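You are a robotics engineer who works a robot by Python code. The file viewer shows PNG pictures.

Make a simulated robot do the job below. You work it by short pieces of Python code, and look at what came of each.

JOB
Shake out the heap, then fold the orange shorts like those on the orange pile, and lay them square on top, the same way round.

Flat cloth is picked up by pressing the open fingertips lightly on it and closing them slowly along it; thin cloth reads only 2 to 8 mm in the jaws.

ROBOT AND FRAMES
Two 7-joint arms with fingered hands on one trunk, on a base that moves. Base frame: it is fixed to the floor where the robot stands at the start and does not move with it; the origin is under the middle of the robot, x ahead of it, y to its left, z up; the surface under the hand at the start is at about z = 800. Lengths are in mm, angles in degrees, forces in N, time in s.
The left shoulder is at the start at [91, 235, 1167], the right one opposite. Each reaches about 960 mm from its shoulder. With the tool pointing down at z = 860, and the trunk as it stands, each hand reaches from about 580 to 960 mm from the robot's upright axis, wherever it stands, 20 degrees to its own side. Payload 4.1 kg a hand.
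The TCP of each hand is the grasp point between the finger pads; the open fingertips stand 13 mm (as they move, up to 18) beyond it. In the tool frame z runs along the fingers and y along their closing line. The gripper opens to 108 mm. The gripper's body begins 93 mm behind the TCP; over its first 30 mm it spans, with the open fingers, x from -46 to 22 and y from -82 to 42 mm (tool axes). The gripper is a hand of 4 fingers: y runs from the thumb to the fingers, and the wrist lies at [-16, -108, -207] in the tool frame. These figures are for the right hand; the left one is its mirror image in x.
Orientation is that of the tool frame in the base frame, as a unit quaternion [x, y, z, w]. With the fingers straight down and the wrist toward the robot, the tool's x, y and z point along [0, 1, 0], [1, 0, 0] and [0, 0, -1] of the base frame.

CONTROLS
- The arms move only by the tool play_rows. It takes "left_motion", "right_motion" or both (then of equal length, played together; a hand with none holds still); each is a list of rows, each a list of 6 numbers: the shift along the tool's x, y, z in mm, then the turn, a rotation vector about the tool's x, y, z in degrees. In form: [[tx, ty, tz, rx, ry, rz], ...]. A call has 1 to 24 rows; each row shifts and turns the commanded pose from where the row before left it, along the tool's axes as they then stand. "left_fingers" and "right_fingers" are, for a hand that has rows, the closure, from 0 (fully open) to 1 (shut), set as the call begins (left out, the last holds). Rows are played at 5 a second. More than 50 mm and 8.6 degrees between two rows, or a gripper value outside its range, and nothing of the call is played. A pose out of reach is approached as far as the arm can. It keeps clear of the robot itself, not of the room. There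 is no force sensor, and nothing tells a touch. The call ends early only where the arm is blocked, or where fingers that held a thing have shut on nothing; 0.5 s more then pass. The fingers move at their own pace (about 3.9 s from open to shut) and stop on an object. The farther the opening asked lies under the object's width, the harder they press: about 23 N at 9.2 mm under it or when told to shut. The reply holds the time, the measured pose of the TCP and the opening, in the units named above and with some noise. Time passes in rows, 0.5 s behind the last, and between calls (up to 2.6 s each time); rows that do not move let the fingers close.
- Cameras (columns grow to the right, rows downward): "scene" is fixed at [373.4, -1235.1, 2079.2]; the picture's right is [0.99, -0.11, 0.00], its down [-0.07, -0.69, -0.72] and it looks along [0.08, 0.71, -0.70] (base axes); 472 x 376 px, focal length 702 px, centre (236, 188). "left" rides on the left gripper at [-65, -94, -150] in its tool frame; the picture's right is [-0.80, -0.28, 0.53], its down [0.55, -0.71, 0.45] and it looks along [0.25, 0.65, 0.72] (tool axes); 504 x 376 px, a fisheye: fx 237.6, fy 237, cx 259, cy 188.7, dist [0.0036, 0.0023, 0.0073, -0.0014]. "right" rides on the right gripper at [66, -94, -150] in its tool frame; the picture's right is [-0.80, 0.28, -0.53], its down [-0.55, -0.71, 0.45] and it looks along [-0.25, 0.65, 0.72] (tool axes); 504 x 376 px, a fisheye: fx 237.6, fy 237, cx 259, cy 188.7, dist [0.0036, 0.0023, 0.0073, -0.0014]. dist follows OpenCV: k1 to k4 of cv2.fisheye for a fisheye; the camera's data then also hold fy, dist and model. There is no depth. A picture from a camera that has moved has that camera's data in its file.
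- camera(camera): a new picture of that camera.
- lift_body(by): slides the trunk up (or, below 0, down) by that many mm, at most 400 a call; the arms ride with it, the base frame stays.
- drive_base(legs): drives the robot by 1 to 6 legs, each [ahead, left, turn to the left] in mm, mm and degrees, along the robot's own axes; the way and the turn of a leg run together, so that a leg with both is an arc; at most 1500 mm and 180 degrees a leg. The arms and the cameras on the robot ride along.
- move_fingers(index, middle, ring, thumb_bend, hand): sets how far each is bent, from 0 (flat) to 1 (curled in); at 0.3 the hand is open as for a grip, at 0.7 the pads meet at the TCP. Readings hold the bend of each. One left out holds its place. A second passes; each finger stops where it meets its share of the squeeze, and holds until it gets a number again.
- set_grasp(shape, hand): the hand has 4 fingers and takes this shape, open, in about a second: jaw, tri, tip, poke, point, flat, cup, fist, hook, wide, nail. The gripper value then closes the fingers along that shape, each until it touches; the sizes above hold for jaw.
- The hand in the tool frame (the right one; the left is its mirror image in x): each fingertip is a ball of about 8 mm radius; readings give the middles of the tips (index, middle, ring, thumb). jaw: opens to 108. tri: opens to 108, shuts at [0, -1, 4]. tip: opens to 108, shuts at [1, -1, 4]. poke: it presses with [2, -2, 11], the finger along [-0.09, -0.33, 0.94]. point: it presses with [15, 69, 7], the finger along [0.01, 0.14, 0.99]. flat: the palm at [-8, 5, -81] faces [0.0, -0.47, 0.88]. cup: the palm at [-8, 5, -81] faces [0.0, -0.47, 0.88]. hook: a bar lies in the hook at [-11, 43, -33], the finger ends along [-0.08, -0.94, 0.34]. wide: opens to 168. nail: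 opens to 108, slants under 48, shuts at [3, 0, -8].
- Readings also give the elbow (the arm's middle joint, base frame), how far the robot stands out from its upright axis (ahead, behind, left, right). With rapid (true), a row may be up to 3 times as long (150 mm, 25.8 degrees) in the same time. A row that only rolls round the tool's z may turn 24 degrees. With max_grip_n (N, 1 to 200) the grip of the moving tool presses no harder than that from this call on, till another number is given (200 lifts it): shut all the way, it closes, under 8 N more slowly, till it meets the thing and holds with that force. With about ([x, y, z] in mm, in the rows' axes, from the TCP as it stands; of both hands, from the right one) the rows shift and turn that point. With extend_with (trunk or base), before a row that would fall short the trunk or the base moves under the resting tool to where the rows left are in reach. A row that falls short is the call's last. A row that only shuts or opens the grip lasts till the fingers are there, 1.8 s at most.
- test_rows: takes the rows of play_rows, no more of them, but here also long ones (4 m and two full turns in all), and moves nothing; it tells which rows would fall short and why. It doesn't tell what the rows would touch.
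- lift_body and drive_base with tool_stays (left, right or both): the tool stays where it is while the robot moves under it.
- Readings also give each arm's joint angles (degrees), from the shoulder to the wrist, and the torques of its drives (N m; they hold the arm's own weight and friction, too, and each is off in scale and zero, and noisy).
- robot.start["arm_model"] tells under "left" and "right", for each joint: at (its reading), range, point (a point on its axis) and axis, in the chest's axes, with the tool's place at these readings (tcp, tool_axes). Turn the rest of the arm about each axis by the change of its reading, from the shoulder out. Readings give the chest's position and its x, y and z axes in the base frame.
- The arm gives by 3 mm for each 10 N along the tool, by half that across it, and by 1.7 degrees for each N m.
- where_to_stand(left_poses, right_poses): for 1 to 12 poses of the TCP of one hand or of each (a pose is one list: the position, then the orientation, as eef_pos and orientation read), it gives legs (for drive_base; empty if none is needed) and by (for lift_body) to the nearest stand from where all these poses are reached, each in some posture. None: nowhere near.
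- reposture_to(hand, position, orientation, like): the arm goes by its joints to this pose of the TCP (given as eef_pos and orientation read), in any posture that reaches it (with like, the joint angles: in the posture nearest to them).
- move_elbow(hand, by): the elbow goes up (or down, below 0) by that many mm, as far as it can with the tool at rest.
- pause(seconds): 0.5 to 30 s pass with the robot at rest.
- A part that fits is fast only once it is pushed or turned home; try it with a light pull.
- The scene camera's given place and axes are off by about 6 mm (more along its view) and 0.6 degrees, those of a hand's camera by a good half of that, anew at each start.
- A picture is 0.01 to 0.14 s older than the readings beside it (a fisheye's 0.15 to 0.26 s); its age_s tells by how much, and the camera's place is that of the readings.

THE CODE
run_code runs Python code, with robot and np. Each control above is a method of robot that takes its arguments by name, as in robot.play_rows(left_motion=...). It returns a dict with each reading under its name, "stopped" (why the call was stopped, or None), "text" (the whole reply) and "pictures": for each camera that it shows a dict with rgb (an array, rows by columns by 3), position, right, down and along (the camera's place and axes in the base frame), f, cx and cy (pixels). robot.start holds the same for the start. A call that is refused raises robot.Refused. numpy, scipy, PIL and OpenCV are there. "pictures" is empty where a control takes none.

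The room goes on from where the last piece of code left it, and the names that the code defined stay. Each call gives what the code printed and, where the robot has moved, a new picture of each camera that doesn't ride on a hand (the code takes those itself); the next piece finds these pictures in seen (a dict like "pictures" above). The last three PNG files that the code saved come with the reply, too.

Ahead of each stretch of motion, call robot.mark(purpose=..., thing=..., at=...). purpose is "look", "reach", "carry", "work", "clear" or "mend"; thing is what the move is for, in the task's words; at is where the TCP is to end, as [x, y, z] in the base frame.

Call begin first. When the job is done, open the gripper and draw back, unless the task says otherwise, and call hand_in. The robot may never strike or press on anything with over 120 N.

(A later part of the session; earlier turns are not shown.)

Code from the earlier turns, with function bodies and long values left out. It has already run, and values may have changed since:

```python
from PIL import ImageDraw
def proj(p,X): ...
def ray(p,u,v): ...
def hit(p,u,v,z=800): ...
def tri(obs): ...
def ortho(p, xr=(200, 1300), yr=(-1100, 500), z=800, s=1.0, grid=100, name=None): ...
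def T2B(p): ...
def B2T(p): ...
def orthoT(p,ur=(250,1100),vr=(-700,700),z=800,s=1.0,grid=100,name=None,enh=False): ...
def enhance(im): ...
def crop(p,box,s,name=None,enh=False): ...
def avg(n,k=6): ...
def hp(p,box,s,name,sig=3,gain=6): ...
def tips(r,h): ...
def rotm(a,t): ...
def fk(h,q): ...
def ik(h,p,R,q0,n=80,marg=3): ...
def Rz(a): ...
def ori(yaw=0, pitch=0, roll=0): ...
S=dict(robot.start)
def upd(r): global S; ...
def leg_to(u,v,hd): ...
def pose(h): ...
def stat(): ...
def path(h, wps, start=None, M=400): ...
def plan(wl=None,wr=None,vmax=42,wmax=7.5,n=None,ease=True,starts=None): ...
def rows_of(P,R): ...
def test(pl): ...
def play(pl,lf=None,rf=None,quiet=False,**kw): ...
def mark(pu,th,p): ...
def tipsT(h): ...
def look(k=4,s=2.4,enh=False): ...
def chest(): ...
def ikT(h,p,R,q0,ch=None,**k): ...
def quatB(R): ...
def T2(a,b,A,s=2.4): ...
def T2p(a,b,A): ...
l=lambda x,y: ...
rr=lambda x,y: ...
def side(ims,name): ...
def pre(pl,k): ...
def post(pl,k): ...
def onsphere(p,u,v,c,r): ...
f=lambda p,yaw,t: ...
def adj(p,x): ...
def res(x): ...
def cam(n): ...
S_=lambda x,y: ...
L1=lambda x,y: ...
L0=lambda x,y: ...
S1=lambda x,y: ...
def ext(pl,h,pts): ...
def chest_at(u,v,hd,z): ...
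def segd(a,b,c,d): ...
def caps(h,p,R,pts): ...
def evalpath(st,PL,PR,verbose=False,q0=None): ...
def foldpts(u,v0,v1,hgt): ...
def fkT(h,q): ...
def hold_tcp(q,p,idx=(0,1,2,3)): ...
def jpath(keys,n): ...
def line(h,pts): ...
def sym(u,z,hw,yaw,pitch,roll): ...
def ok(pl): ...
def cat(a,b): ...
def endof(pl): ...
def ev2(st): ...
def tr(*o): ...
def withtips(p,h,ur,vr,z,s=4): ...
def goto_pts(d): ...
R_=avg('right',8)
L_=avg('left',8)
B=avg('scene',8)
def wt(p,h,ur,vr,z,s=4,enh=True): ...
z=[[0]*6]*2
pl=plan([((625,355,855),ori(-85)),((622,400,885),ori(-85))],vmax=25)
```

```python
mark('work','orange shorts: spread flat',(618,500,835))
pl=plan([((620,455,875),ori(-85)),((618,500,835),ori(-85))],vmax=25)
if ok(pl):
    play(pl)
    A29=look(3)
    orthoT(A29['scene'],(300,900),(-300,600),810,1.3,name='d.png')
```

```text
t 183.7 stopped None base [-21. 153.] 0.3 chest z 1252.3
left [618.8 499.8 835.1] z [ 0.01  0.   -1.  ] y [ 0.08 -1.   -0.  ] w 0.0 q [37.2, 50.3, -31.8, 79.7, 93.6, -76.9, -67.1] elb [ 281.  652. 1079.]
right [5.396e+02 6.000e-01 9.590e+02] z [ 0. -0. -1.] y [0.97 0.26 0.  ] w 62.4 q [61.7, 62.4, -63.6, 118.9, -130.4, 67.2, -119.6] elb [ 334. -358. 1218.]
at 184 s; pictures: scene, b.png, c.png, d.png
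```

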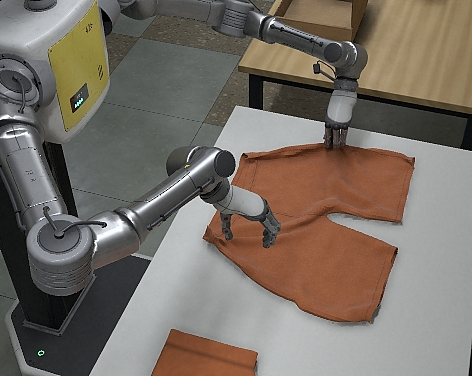

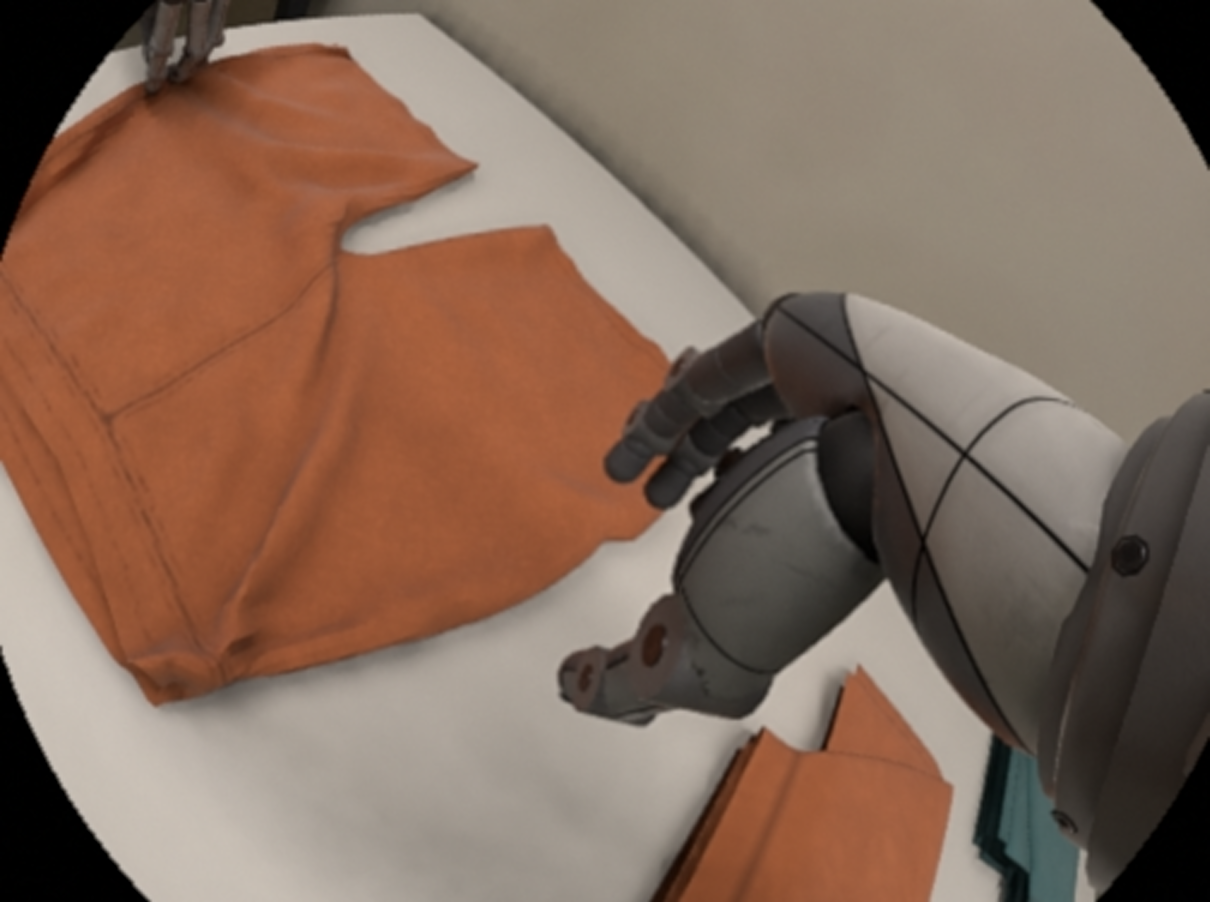

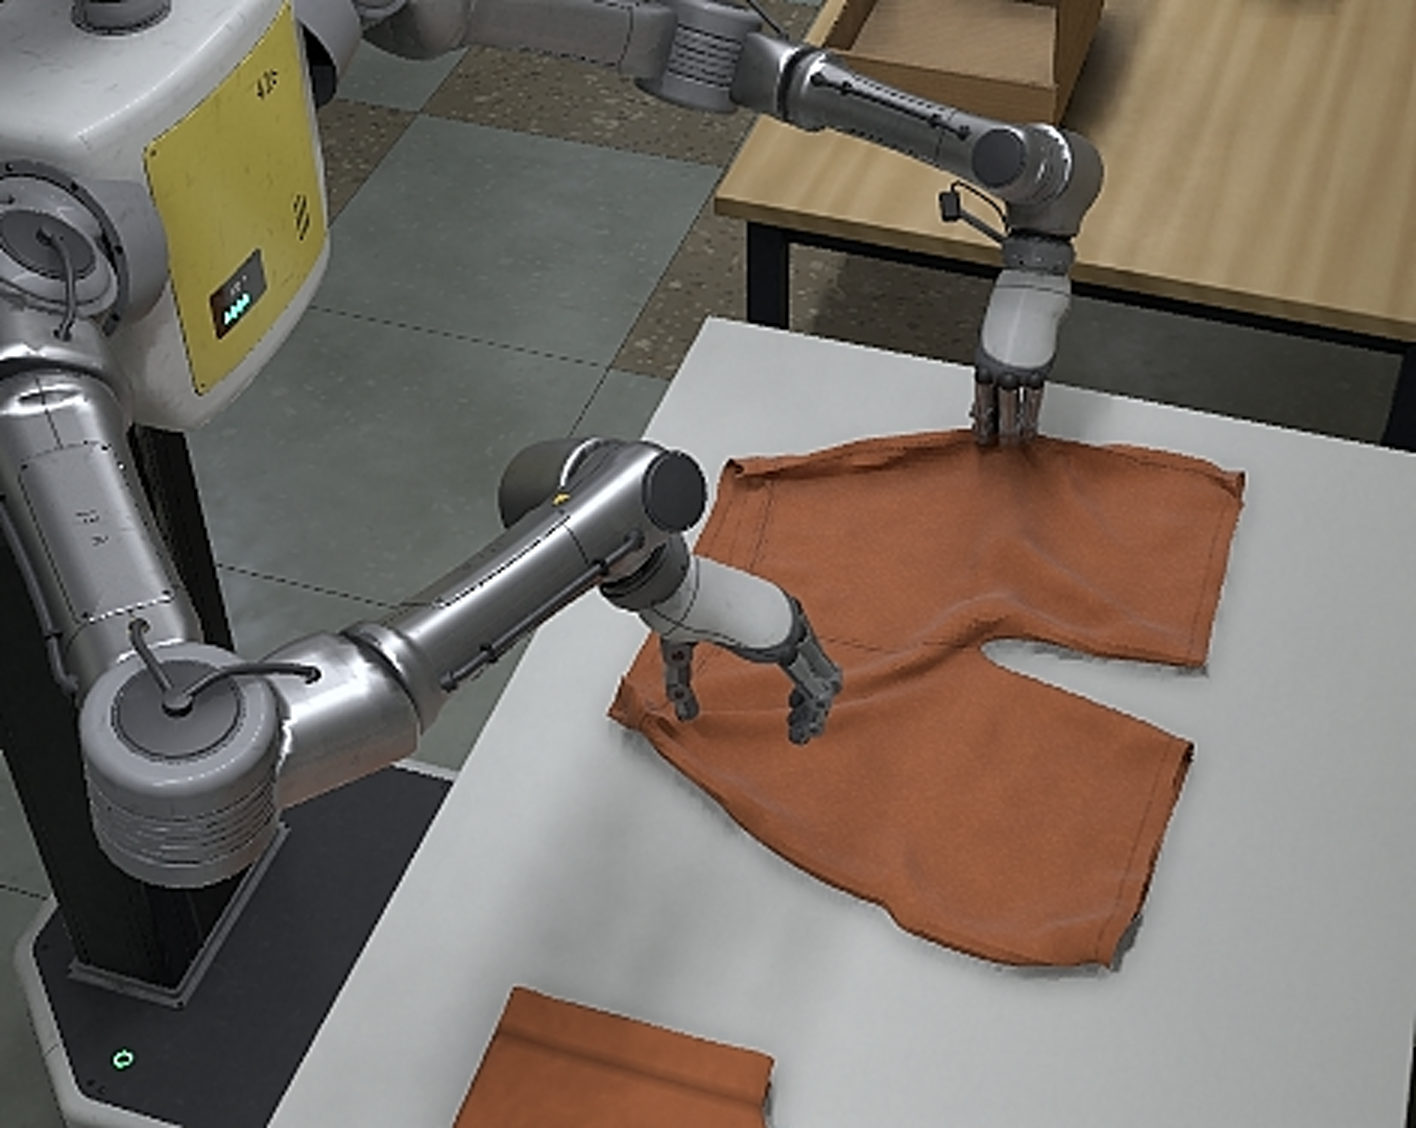

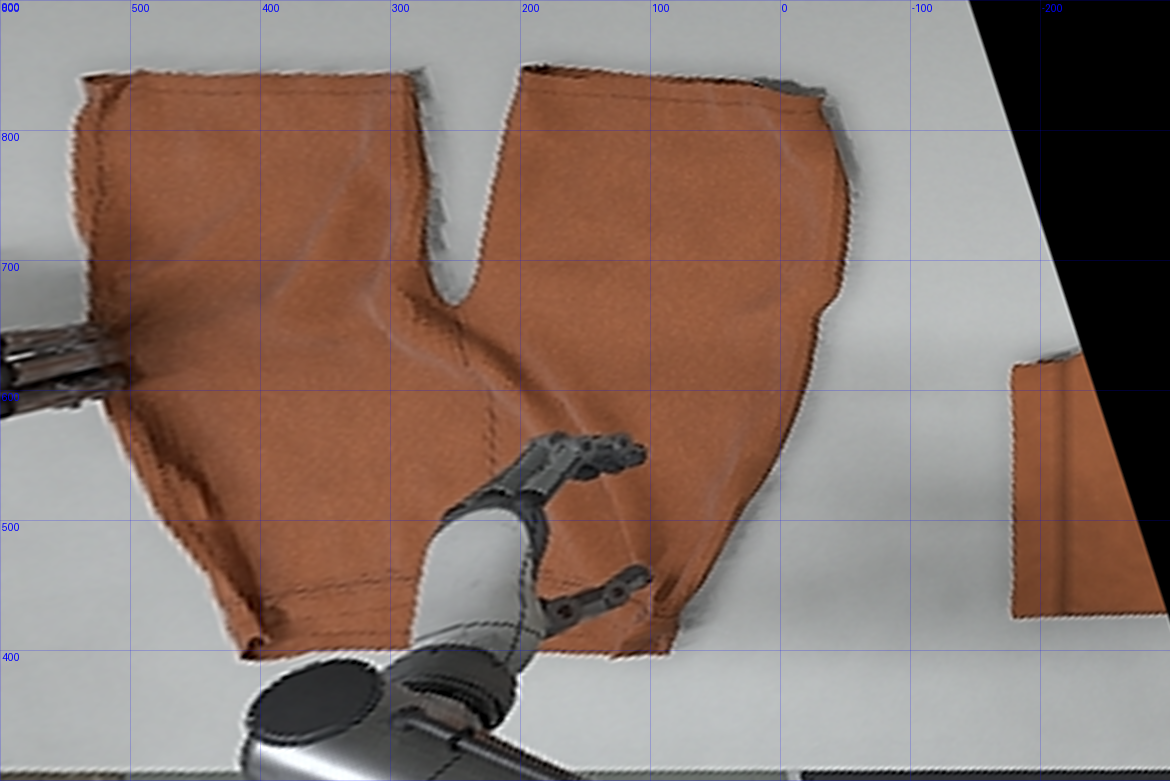

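```python
R_=avg('right',8);L_=avg('left',8);B=avg('scene',8)
crop(L_,(0,0,504,376),2.6,'a.png',True)
crop(R_,(0,160,200,320),6,'b.png',True)
crop(B,(190,135,420,335),5.5,'c.png',True)
```

```text
at 184 s; pictures: a.png, b.png, c.png
```

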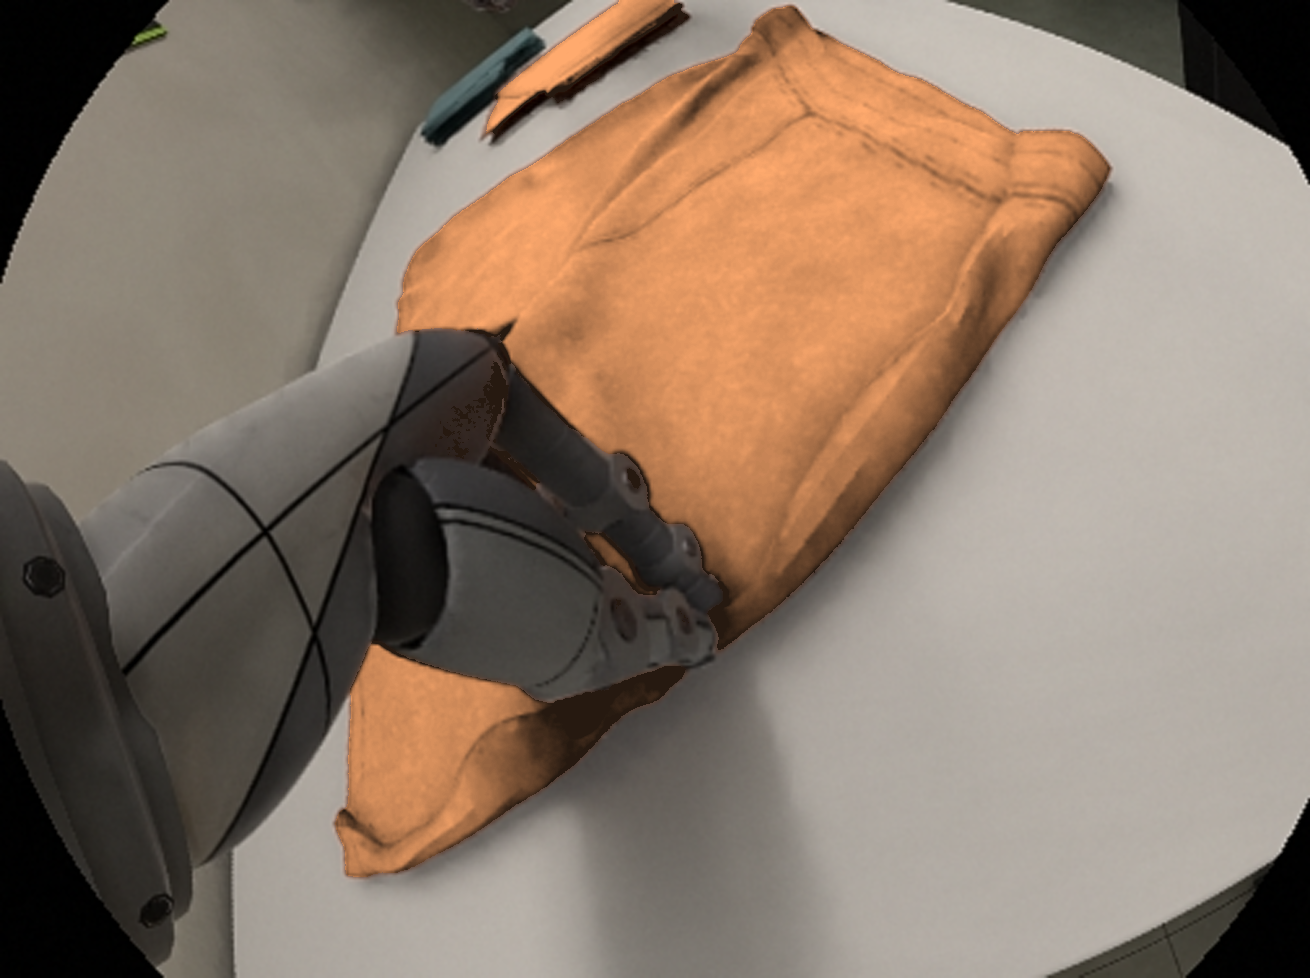

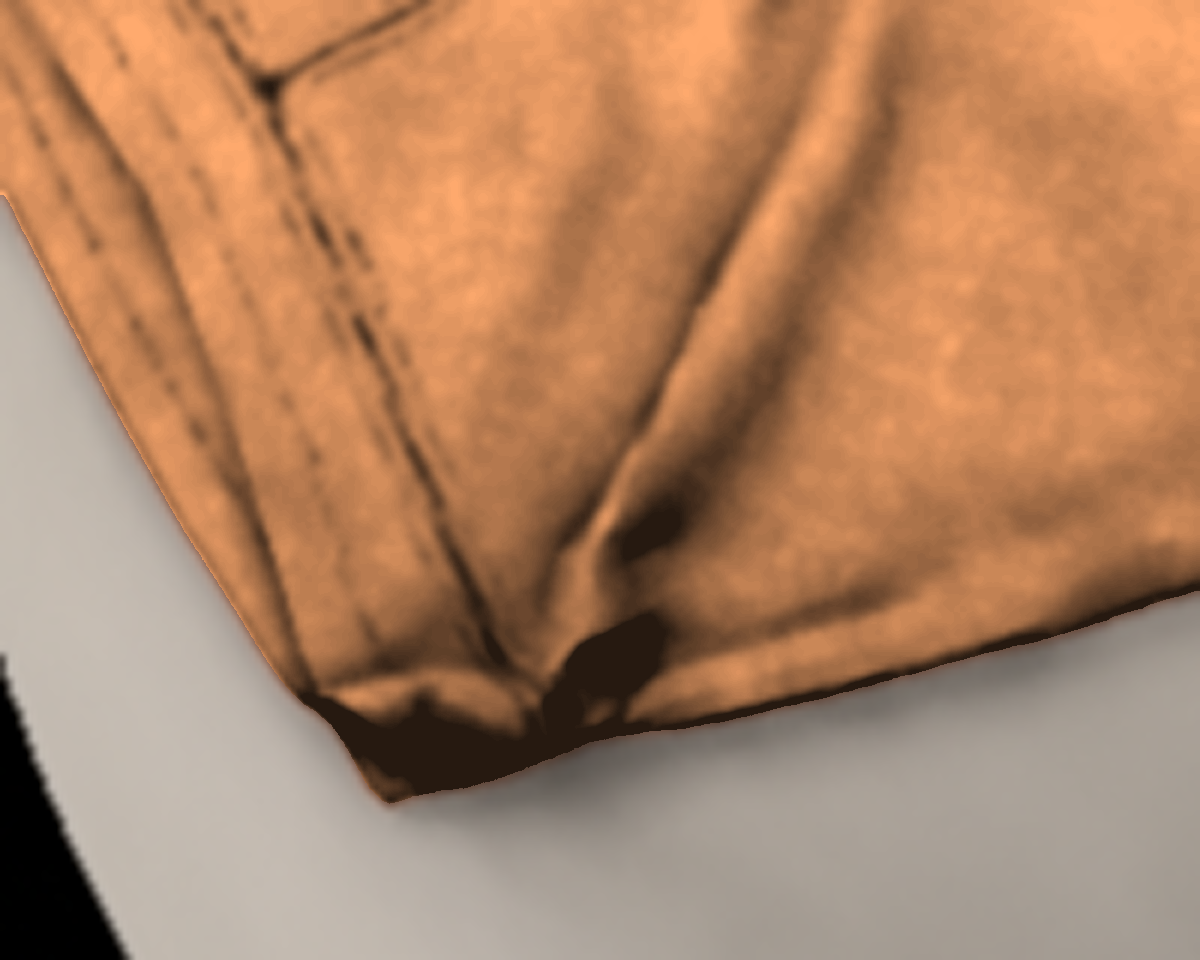

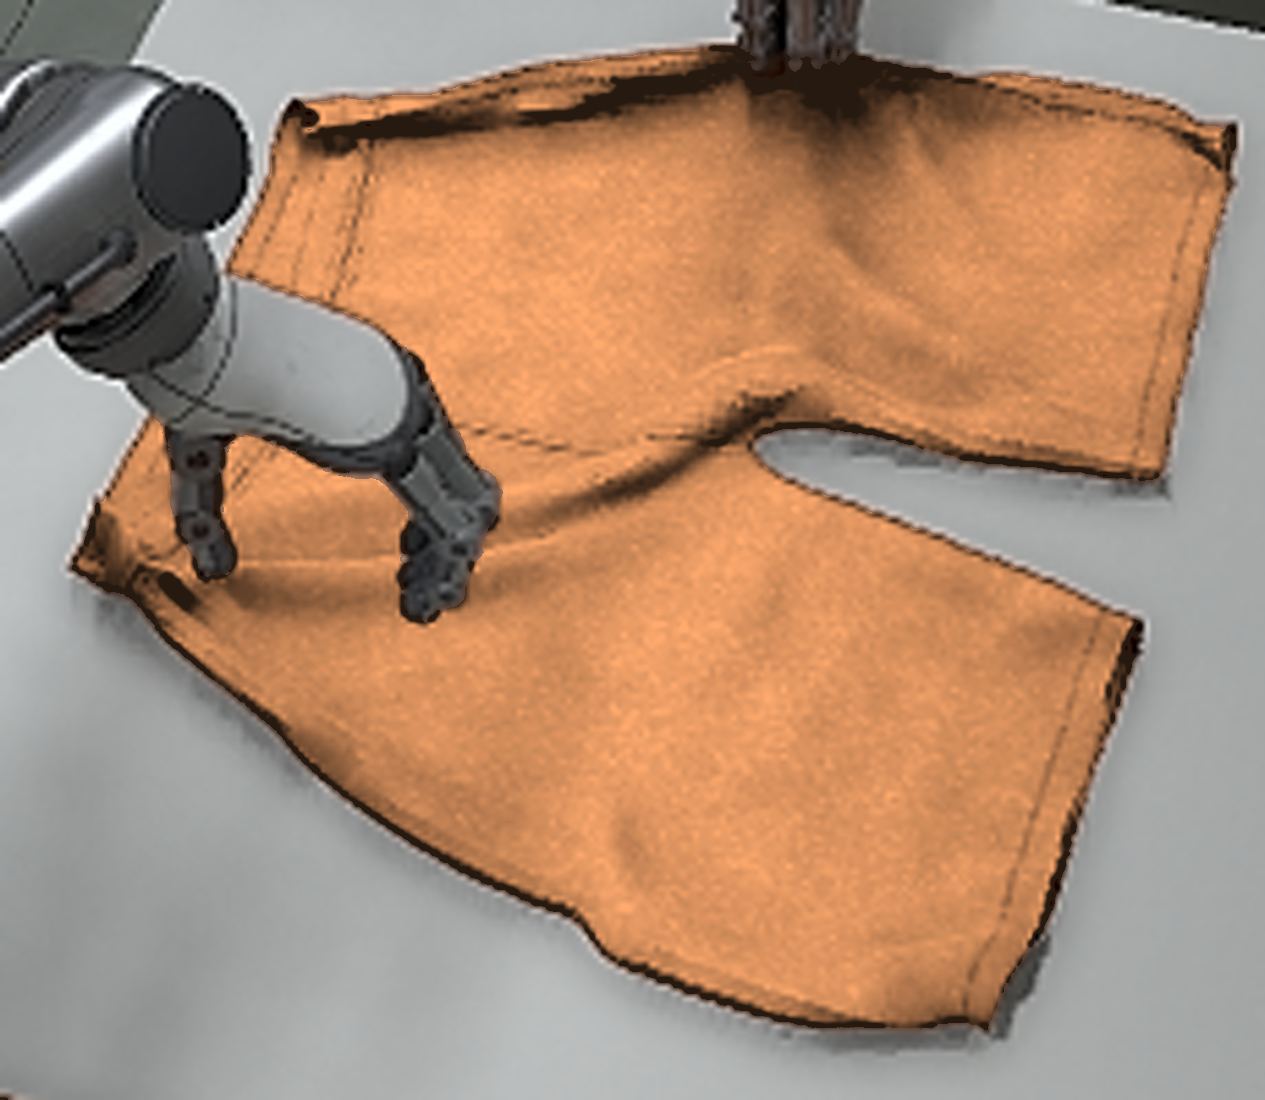

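```python
qn={h:np.array(S[h+'_joint angles']) for h in('left','right')}
PL=[((770,490,900),ori(-90)),((808,512,814),ori(-75)),((808,525,830),ori(-75)),((808,420,960),ori(-70,5)),((808,248,1030),ori(-65,10)),((808,90,950),ori(-60,15)),((808,-15,832),ori(-58,18))]
PR=[((560,60,950),ori(10)),((425,398,814),ori(80)),((425,430,830),ori(80)),((425,360,900),ori(80)),((425,248,935),ori(75)),((425,160,890),ori(70)),((425,95,830),ori(68))]
res=[]
for u in(50,70,90):
  for v in(250,290,330):
    for hd in(-20,-10,0):
        st=(u,v,hd,1252);res.append((st,evalpath(st,PL,PR,False,qn),ev2(st)))
for r_ in res:print(r_)
```

```text
((50, 250, -20, 1252), (np.float64(0.6), 57), 66)
((50, 250, -10, 1252), (np.float64(0.1), 73), 50)
((50, 250, 0, 1252), (np.float64(14.6), 72), 27)
((50, 290, -20, 1252), (np.float64(0.2), 59), 58)
((50, 290, -10, 1252), (np.float64(0.1), 79), 38)
((50, 290, 0, 1252), (np.float64(39.2), 78), 19)
((50, 330, -20, 1252), (np.float64(0.2), 71), 48)
((50, 330, -10, 1252), (np.float64(14.0), 85), 25)
((50, 330, 0, 1252), (np.float64(58.4), 78), 22)
((70, 250, -20, 1252), (np.float64(0.3), 38), 71)
((70, 250, -10, 1252), (np.float64(0.2), 56), 57)
((70, 250, 0, 1252), (np.float64(0.2), 52), 35)
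((70, 290, -20, 1252), (np.float64(0.1), 43), 63)
((70, 290, -10, 1252), (np.float64(0.1), 62), 47)
((70, 290, 0, 1252), (np.float64(19.5), 58), 26)
((70, 330, -20, 1252), (np.float64(0.2), 54), 54)
((70, 330, -10, 1252), (np.float64(0.2), 68), 31)
((70, 330, 0, 1252), (np.float64(41.9), 58), 19)
((90, 250, -20, 1252), (np.float64(0.1), 20), 75)
((90, 250, -10, 1252), (np.float64(0.2), 36), 62)
((90, 250, 0, 1252), (np.float64(0.4), 32), 46)
((90, 290, -20, 1252), (np.float64(0.1), 30), 68)
((90, 290, -10, 1252), (np.float64(0.2), 43), 53)
((90, 290, 0, 1252), (np.float64(1.1), 38), 28)
((90, 330, -20, 1252), (np.float64(0.2), 39), 60)
((90, 330, -10, 1252), (np.float64(0.2), 50), 41)
((90, 330, 0, 1252), (np.float64(25.8), 38), 24)
at 184 s; pictures: none, as the robot has not moved
```

```python
mark('clear','orange shorts',(618,503,890))
pl=goto_pts({'left':([(618,503,826)]*5,ori(-85))})
play(pl,lf=0.48,quiet=True)
pl=plan([((618,503,860),ori(-85)),((625,503,895),ori(-78))])
play(pl,quiet=True)
mark('reach','left hem corner and waist corner of the orange shorts',(808,512,860))
upd(robot.drive_base(legs=[leg_to(60,260,-13)]));stat()
A30=look(3)
orthoT(A30['scene'],(300,900),(-300,600),810,1.3,name='d.png')
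```

```text
t 187.9 stopped None base [ 60. 262.] -12.9 chest z 1252.3
left [768.6 451.9 895.7] z [ 0.  0. -1.] y [-0.02 -1.   -0.  ] w 56.2 q [37.7, 54.3, -28.7, 86.8, 93.6, -76.5, -55.0] elb [ 466.  696. 1100.]
right [570.3 -16.8 959.4] z [ 0. -0. -1.] y [1.   0.03 0.  ] w 62.4 q [61.7, 62.4, -63.6, 119.0, -130.4, 67.2, -119.6] elb [ 289. -319. 1218.]
at 188 s; pictures: scene, b.png, c.png, d.png
```

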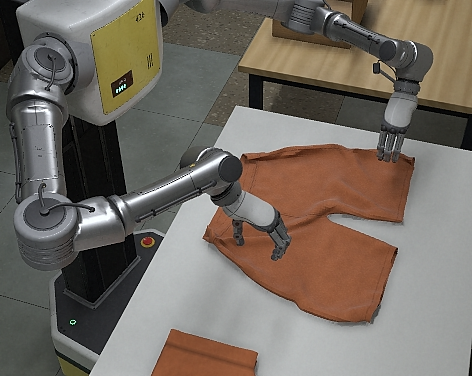

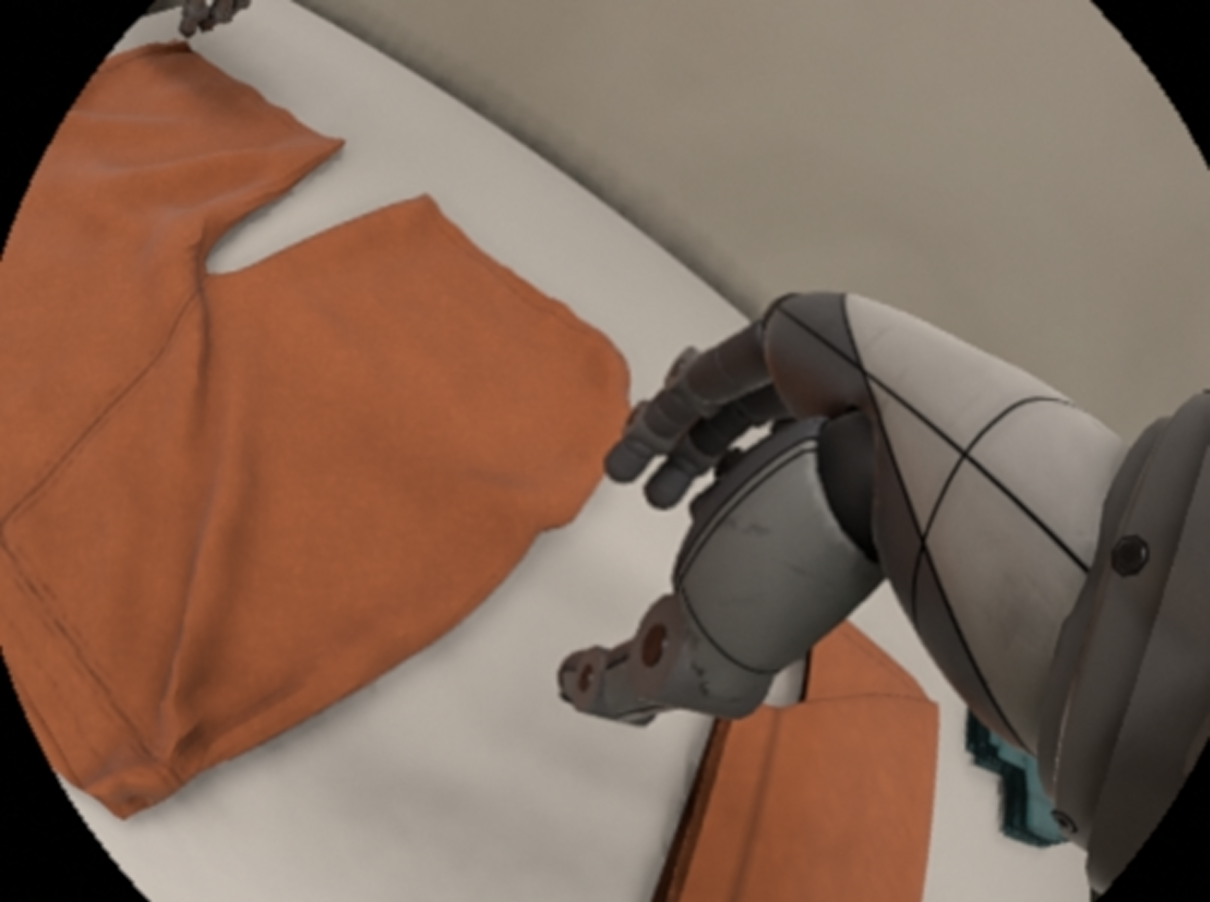

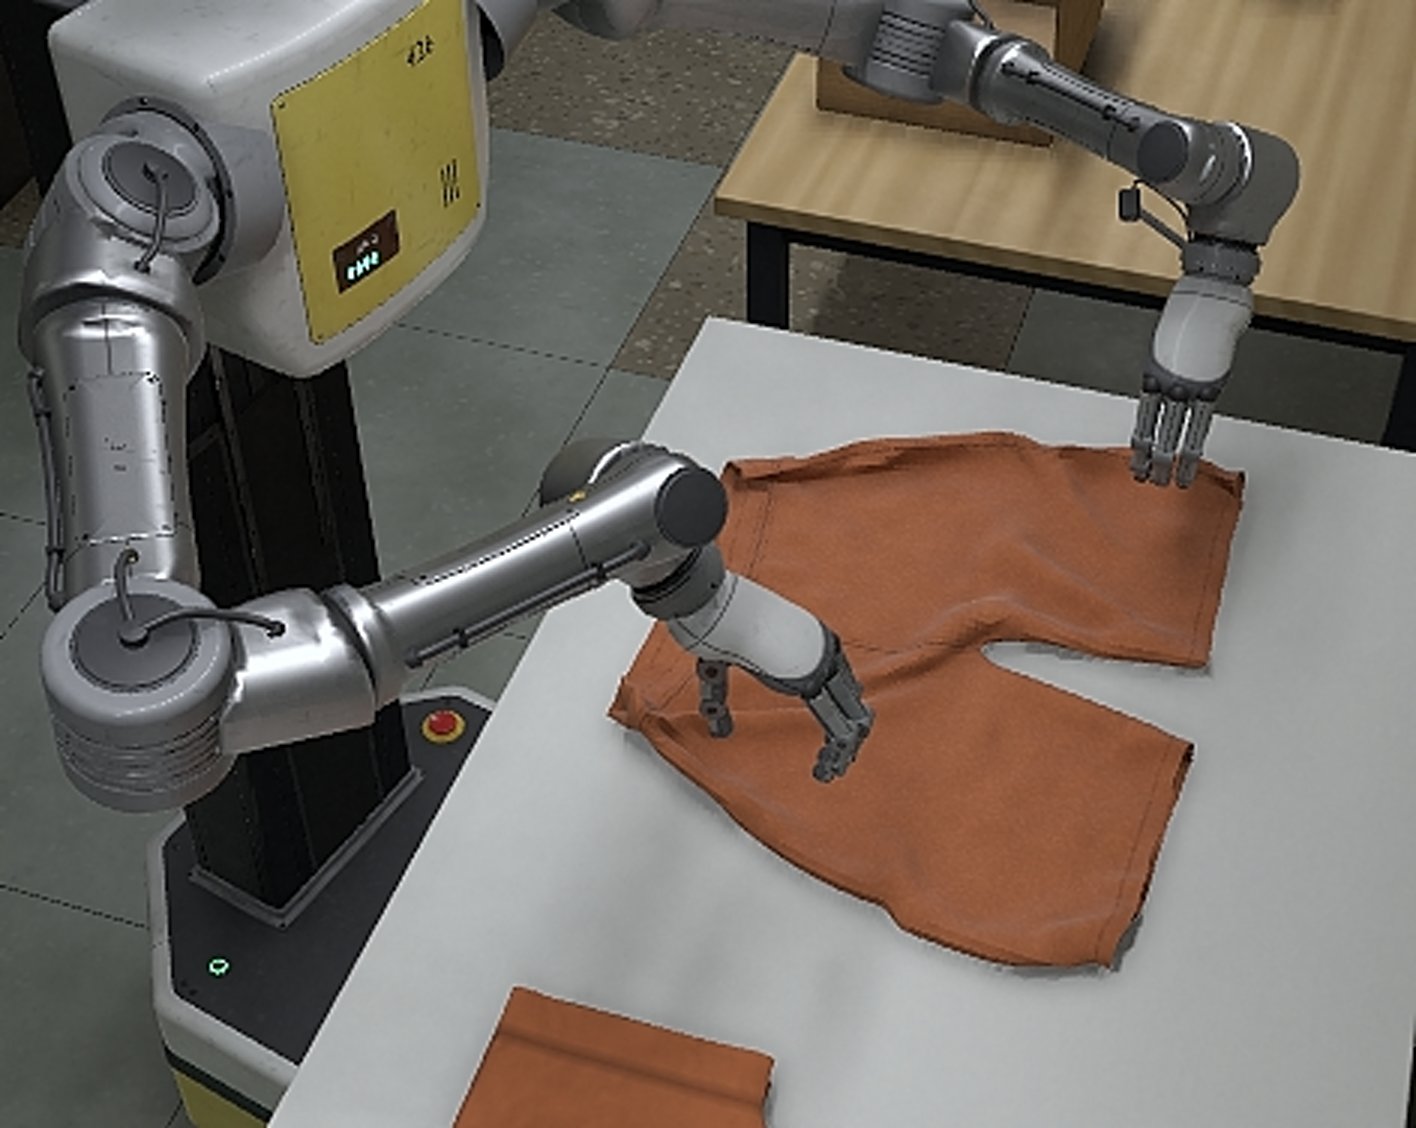

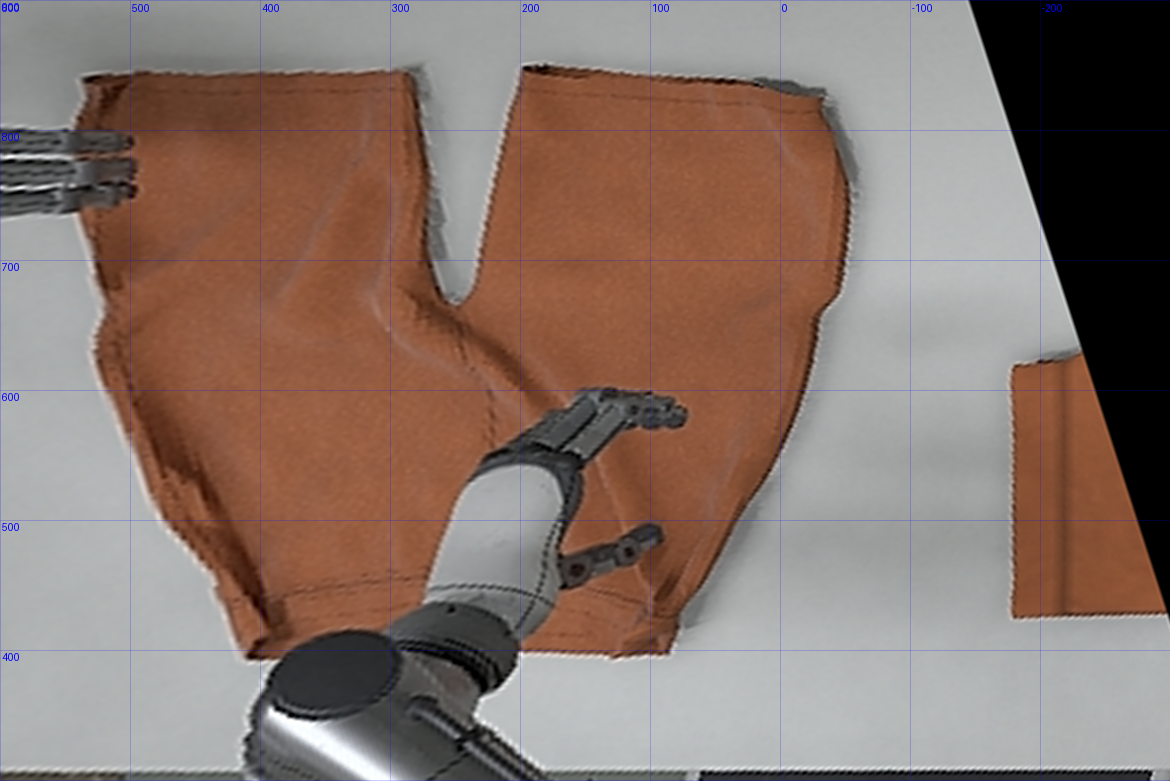

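```python
mark('reach','left hem corner and waist corner of the orange shorts',(806,515,862))
pl=plan([((785,485,895),ori(-87)),((800,508,885),ori(-84)),((806,515,862),ori(-82))],[((500,170,945),ori(35)),((440,350,910),ori(72)),((428,392,868),ori(78))])
if ok(pl):
    play(pl,lf=0.52,rf=0.52)
    A31=look(4)
    side([wt(A31['left'],'left',(740,880),(440,580),815,4,False),wt(A31['right'],'right',(360,500),(320,460),815,4,False)],'d.png')
```

```text
t 191.0 stopped None base [ 59. 262.] -12.9 chest z 1252.8
left [806.1 514.8 861.5] z [-0.  0. -1.] y [ 0.13 -0.99 -0.  ] w 52.1 q [37.6, 53.4, -27.4, 73.8, 92.8, -74.1, -59.9] elb [ 467.  693. 1097.]
right [428.4 392.5 867.4] z [ 0. -0. -1.] y [ 0.21  0.98 -0.  ] w 51.3 q [76.8, 11.9, -88.7, 100.9, -120.7, 43.2, -158.2] elb [ 466.  -33. 1167.]
at 191 s; pictures: scene, b.png, c.png, d.png
```

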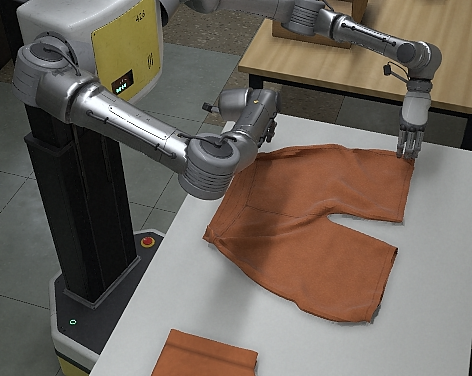

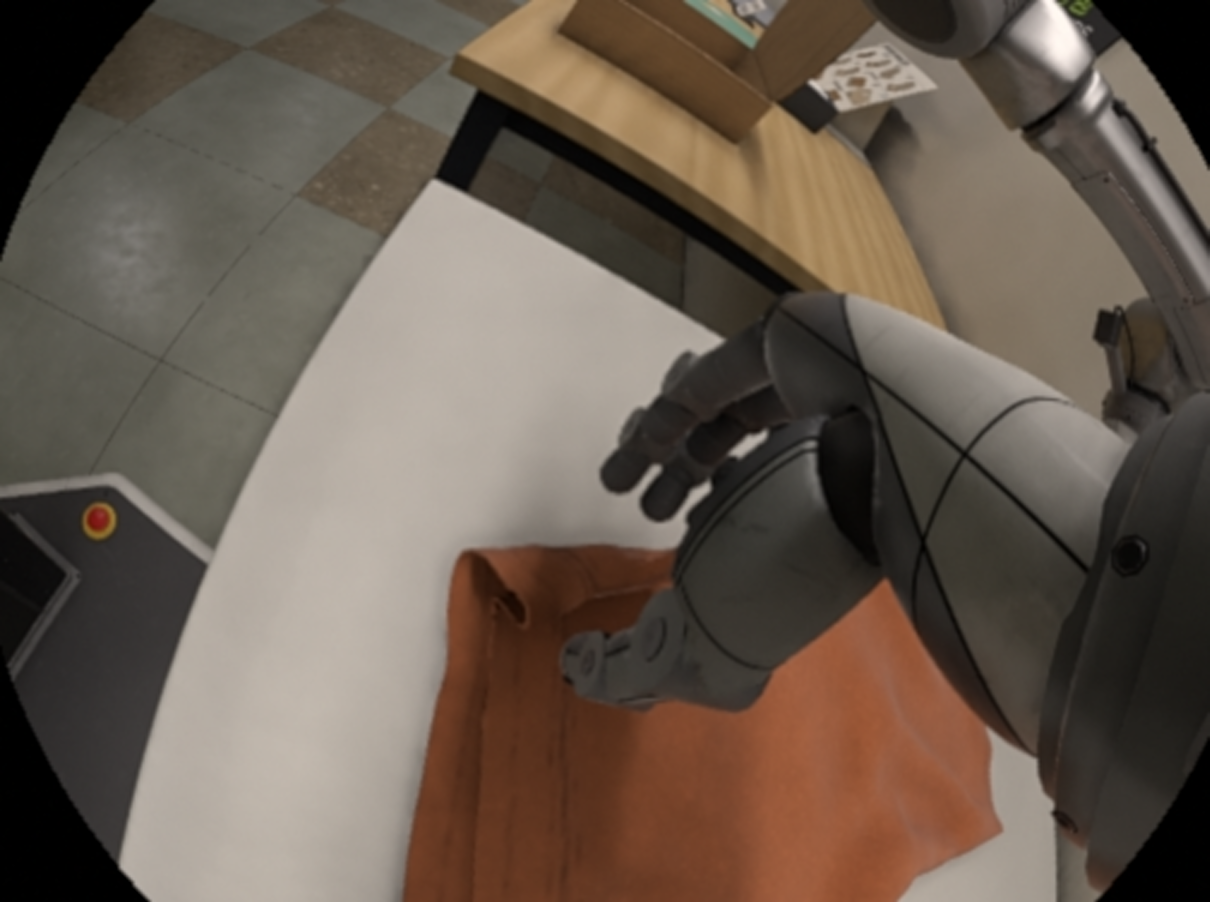

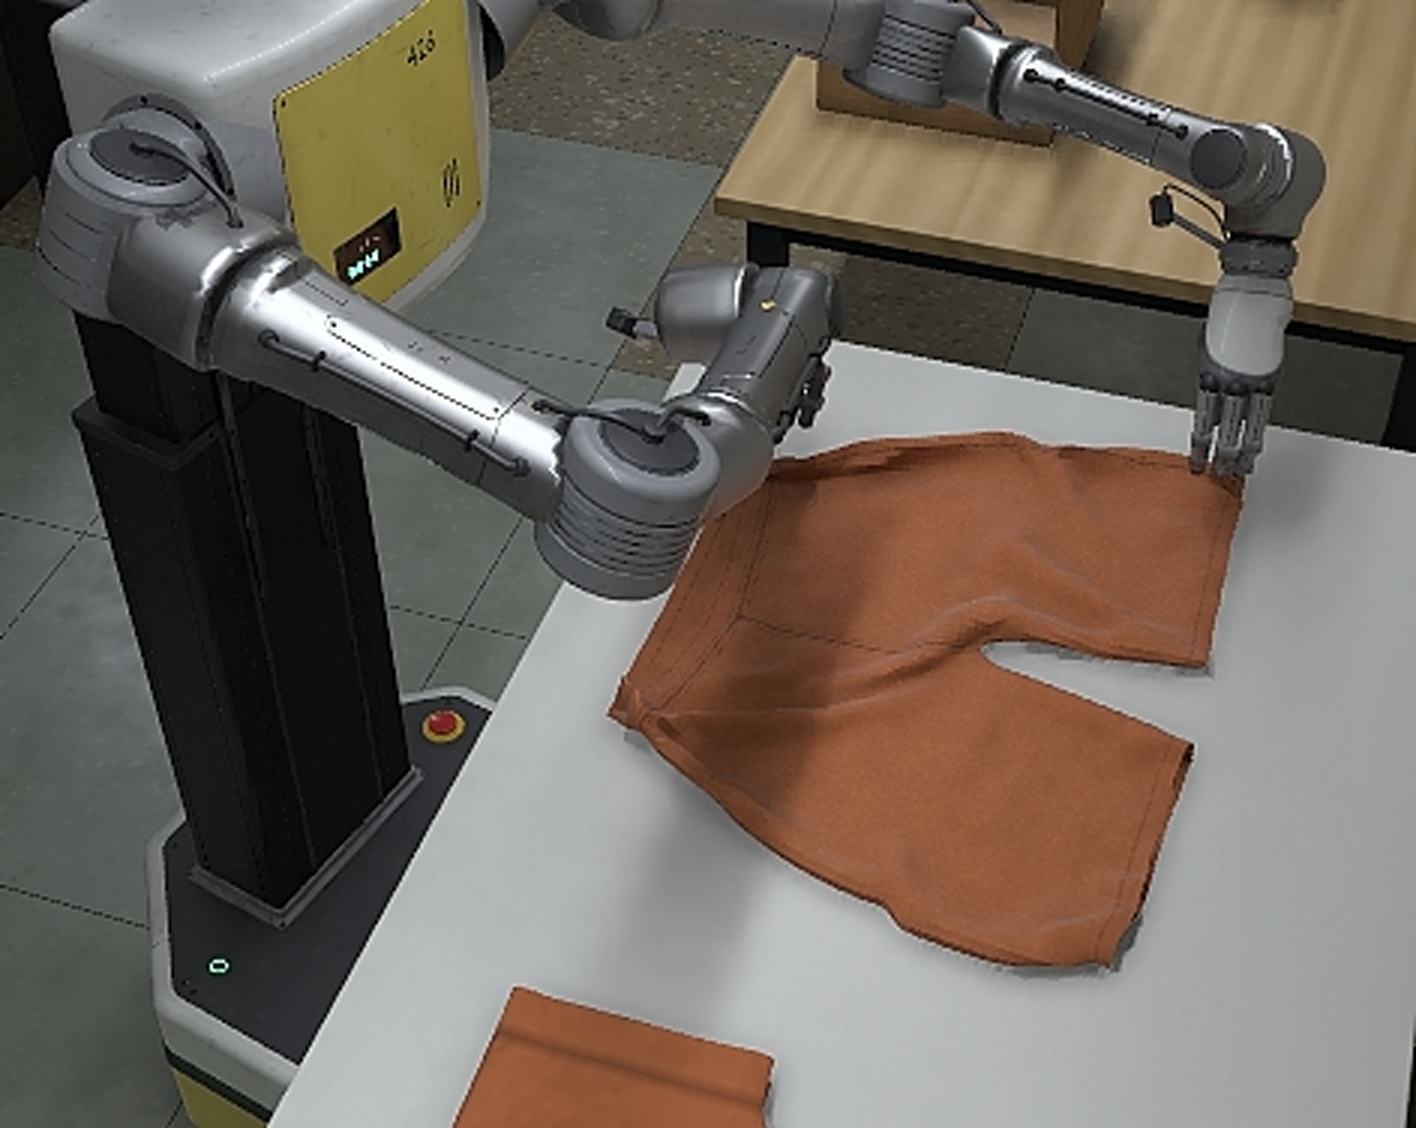

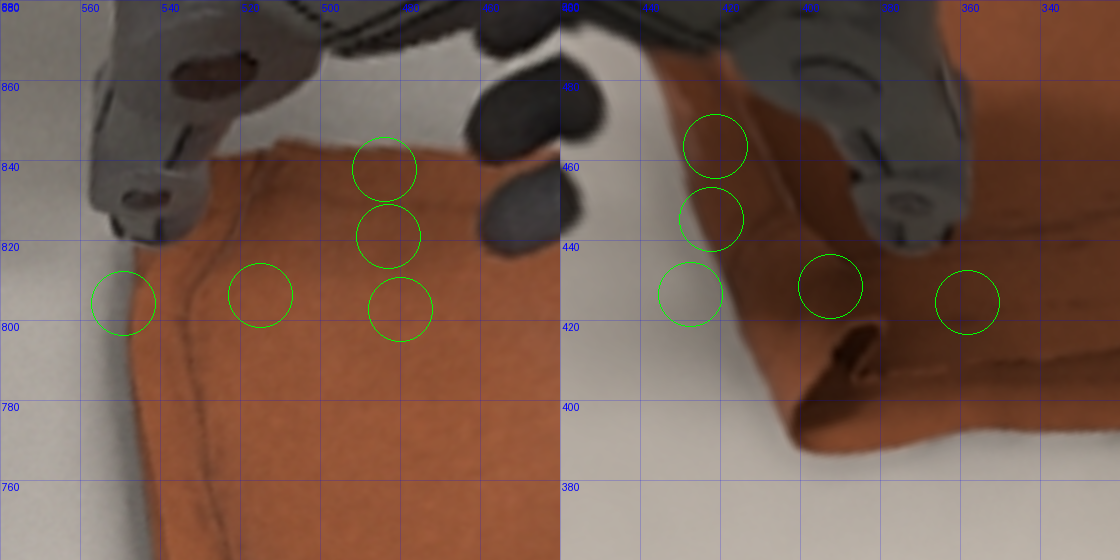

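```python
crop(avg('right',8),(160,190,310,310),8,'a.png',True)
crop(A31['left'],(0,0,504,376),2.4,'b.png',False)
print(B2T(A31['right']['position']).round(),B2T(A31['left']['position']).round())
A=A31
print('waist loop outer',tr((A31['right'],466,551,2.4),(A30['scene'],729,461,3),(L_,1108,168,2.6)))
print('waist loop tip',tr((A31['right'],524,626,2.4),(B,190*5.5+318,135*5.5+128,5.5),(L_,1012,130,2.6)))
```

```text
[ 344.  315. 1018.] [ 729.  598. 1012.]
waist loop outer (array([392.1, 406.1, 812. ]), array([3.5, 3.9, 2. ]))
waist loop tip (array([416.5, 375.8, 829. ]), array([2.3, 2.6, 1.1]))
at 191 s; pictures: a.png, b.png
```

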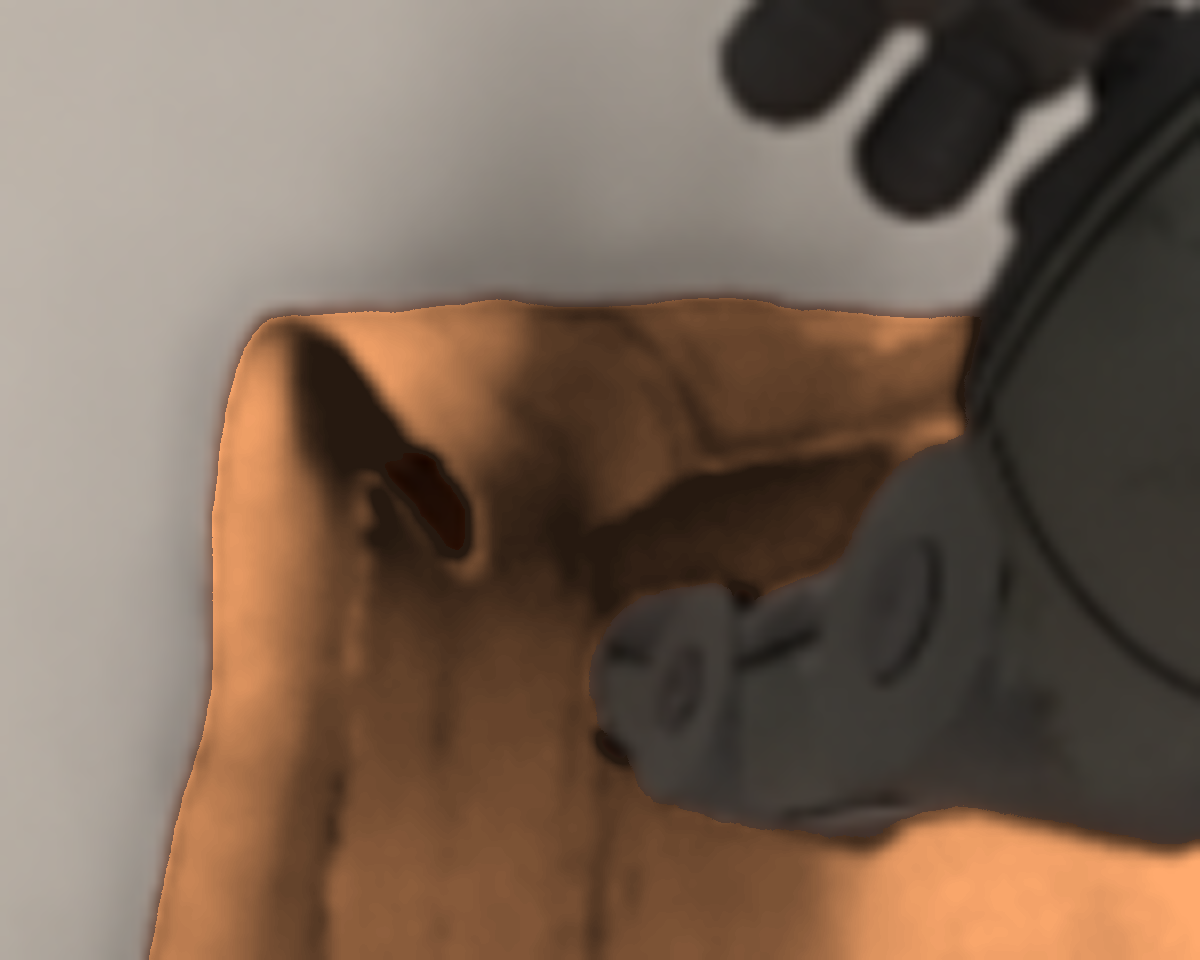

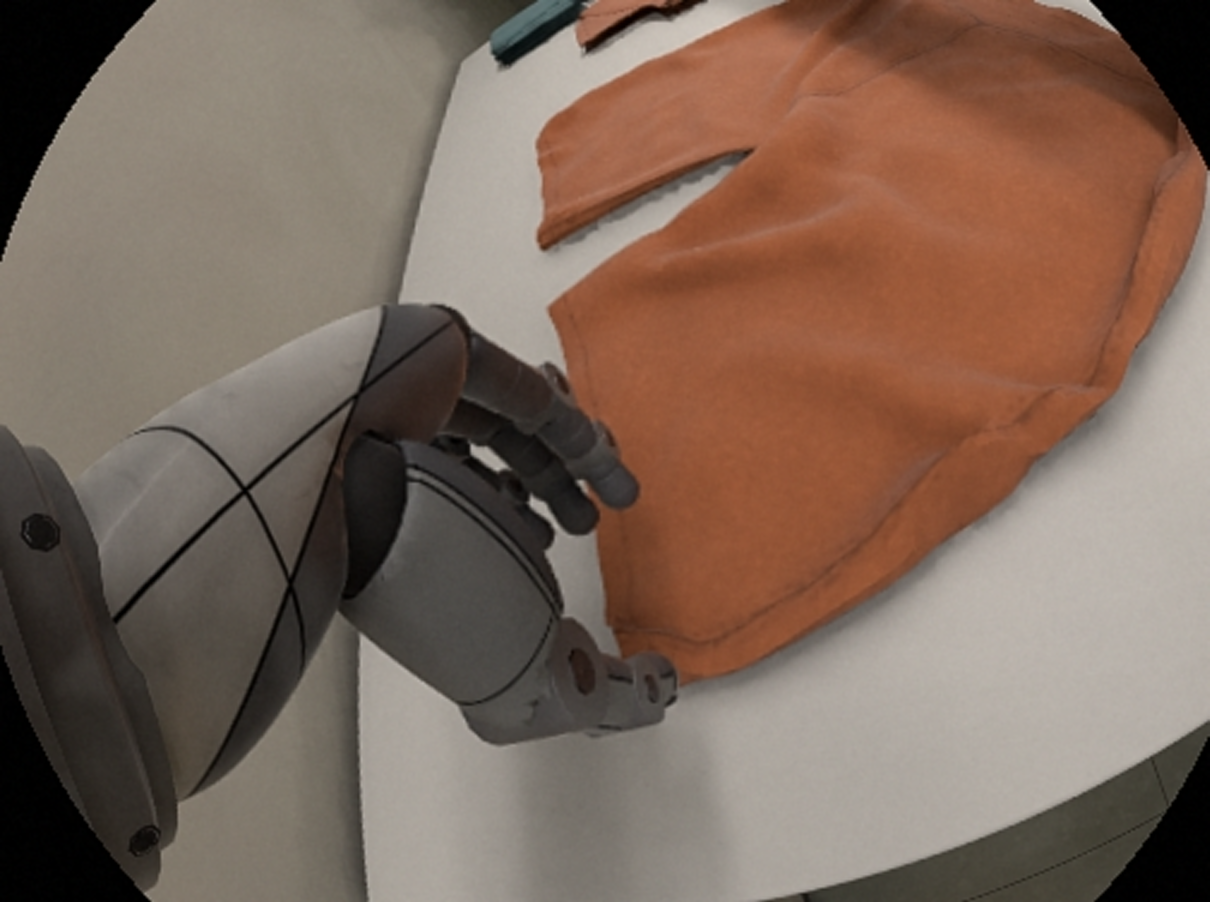

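```python
mark('reach','left hem corner and waist corner of the orange shorts',(803,530,815))
pl=goto_pts({'left':([(804,527,850),(803,530,832),(803,530,821),(803,530,814.5)],ori(-84)),'right':([(426,397,856),(425,398,838),(425,398,825),(425,398,817.5)],ori(83))})
if ok(pl):
    play(pl,rf=0.45,quiet=True)
    z=[[0]*6]*2
    r=upd(robot.play_rows(left_motion=z,right_motion=z,left_fingers=1,right_fingers=1));stat()
    mark('work','orange shorts: fold leg onto leg',(800,490,890))
    pl=plan([((802,520,850),ori(-84)),((800,490,890),ori(-82))],[((425,402,845),ori(82)),((425,392,875),ori(80))],vmax=25)
    play(pl)
    A32=look(3)
```

```text
t 196.3 stopped None base [ 59. 262.] -12.9 chest z 1253.1
left [803.3 530.6 815.5] z [-0.   -0.01 -1.  ] y [ 0.11 -0.99  0.01] w 0.0 q [36.7, 50.7, -27.5, 66.5, 93.2, -73.4, -68.4] elb [ 466.  682. 1081.]
right [425.2 397.1 817.6] z [-0. -0. -1.] y [ 0.12  0.99 -0.  ] w 0.0 q [79.8, 8.3, -99.1, 93.9, -116.5, 30.5, -162.6] elb [ 470.   -7. 1176.]
t 197.9 stopped None base [ 59. 262.] -12.9 chest z 1253.0
left [800.1 489.5 888.9] z [ 0.    0.01 -1.  ] y [ 0.14 -0.99 -0.01] w 0.0 q [37.7, 54.2, -27.0, 80.8, 91.0, -74.3, -53.0] elb [ 466.  696. 1101.]
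right [425.4 391.8 874.7] z [-0.  0. -1.] y [0.17 0.98 0.  ] w 0.0 q [83.8, 11.7, -93.9, 101.3, -117.9, 36.5, -155.0] elb [ 476.  -20. 1211.]
at 198 s; pictures: scene, a.png, b.png, c.png
```

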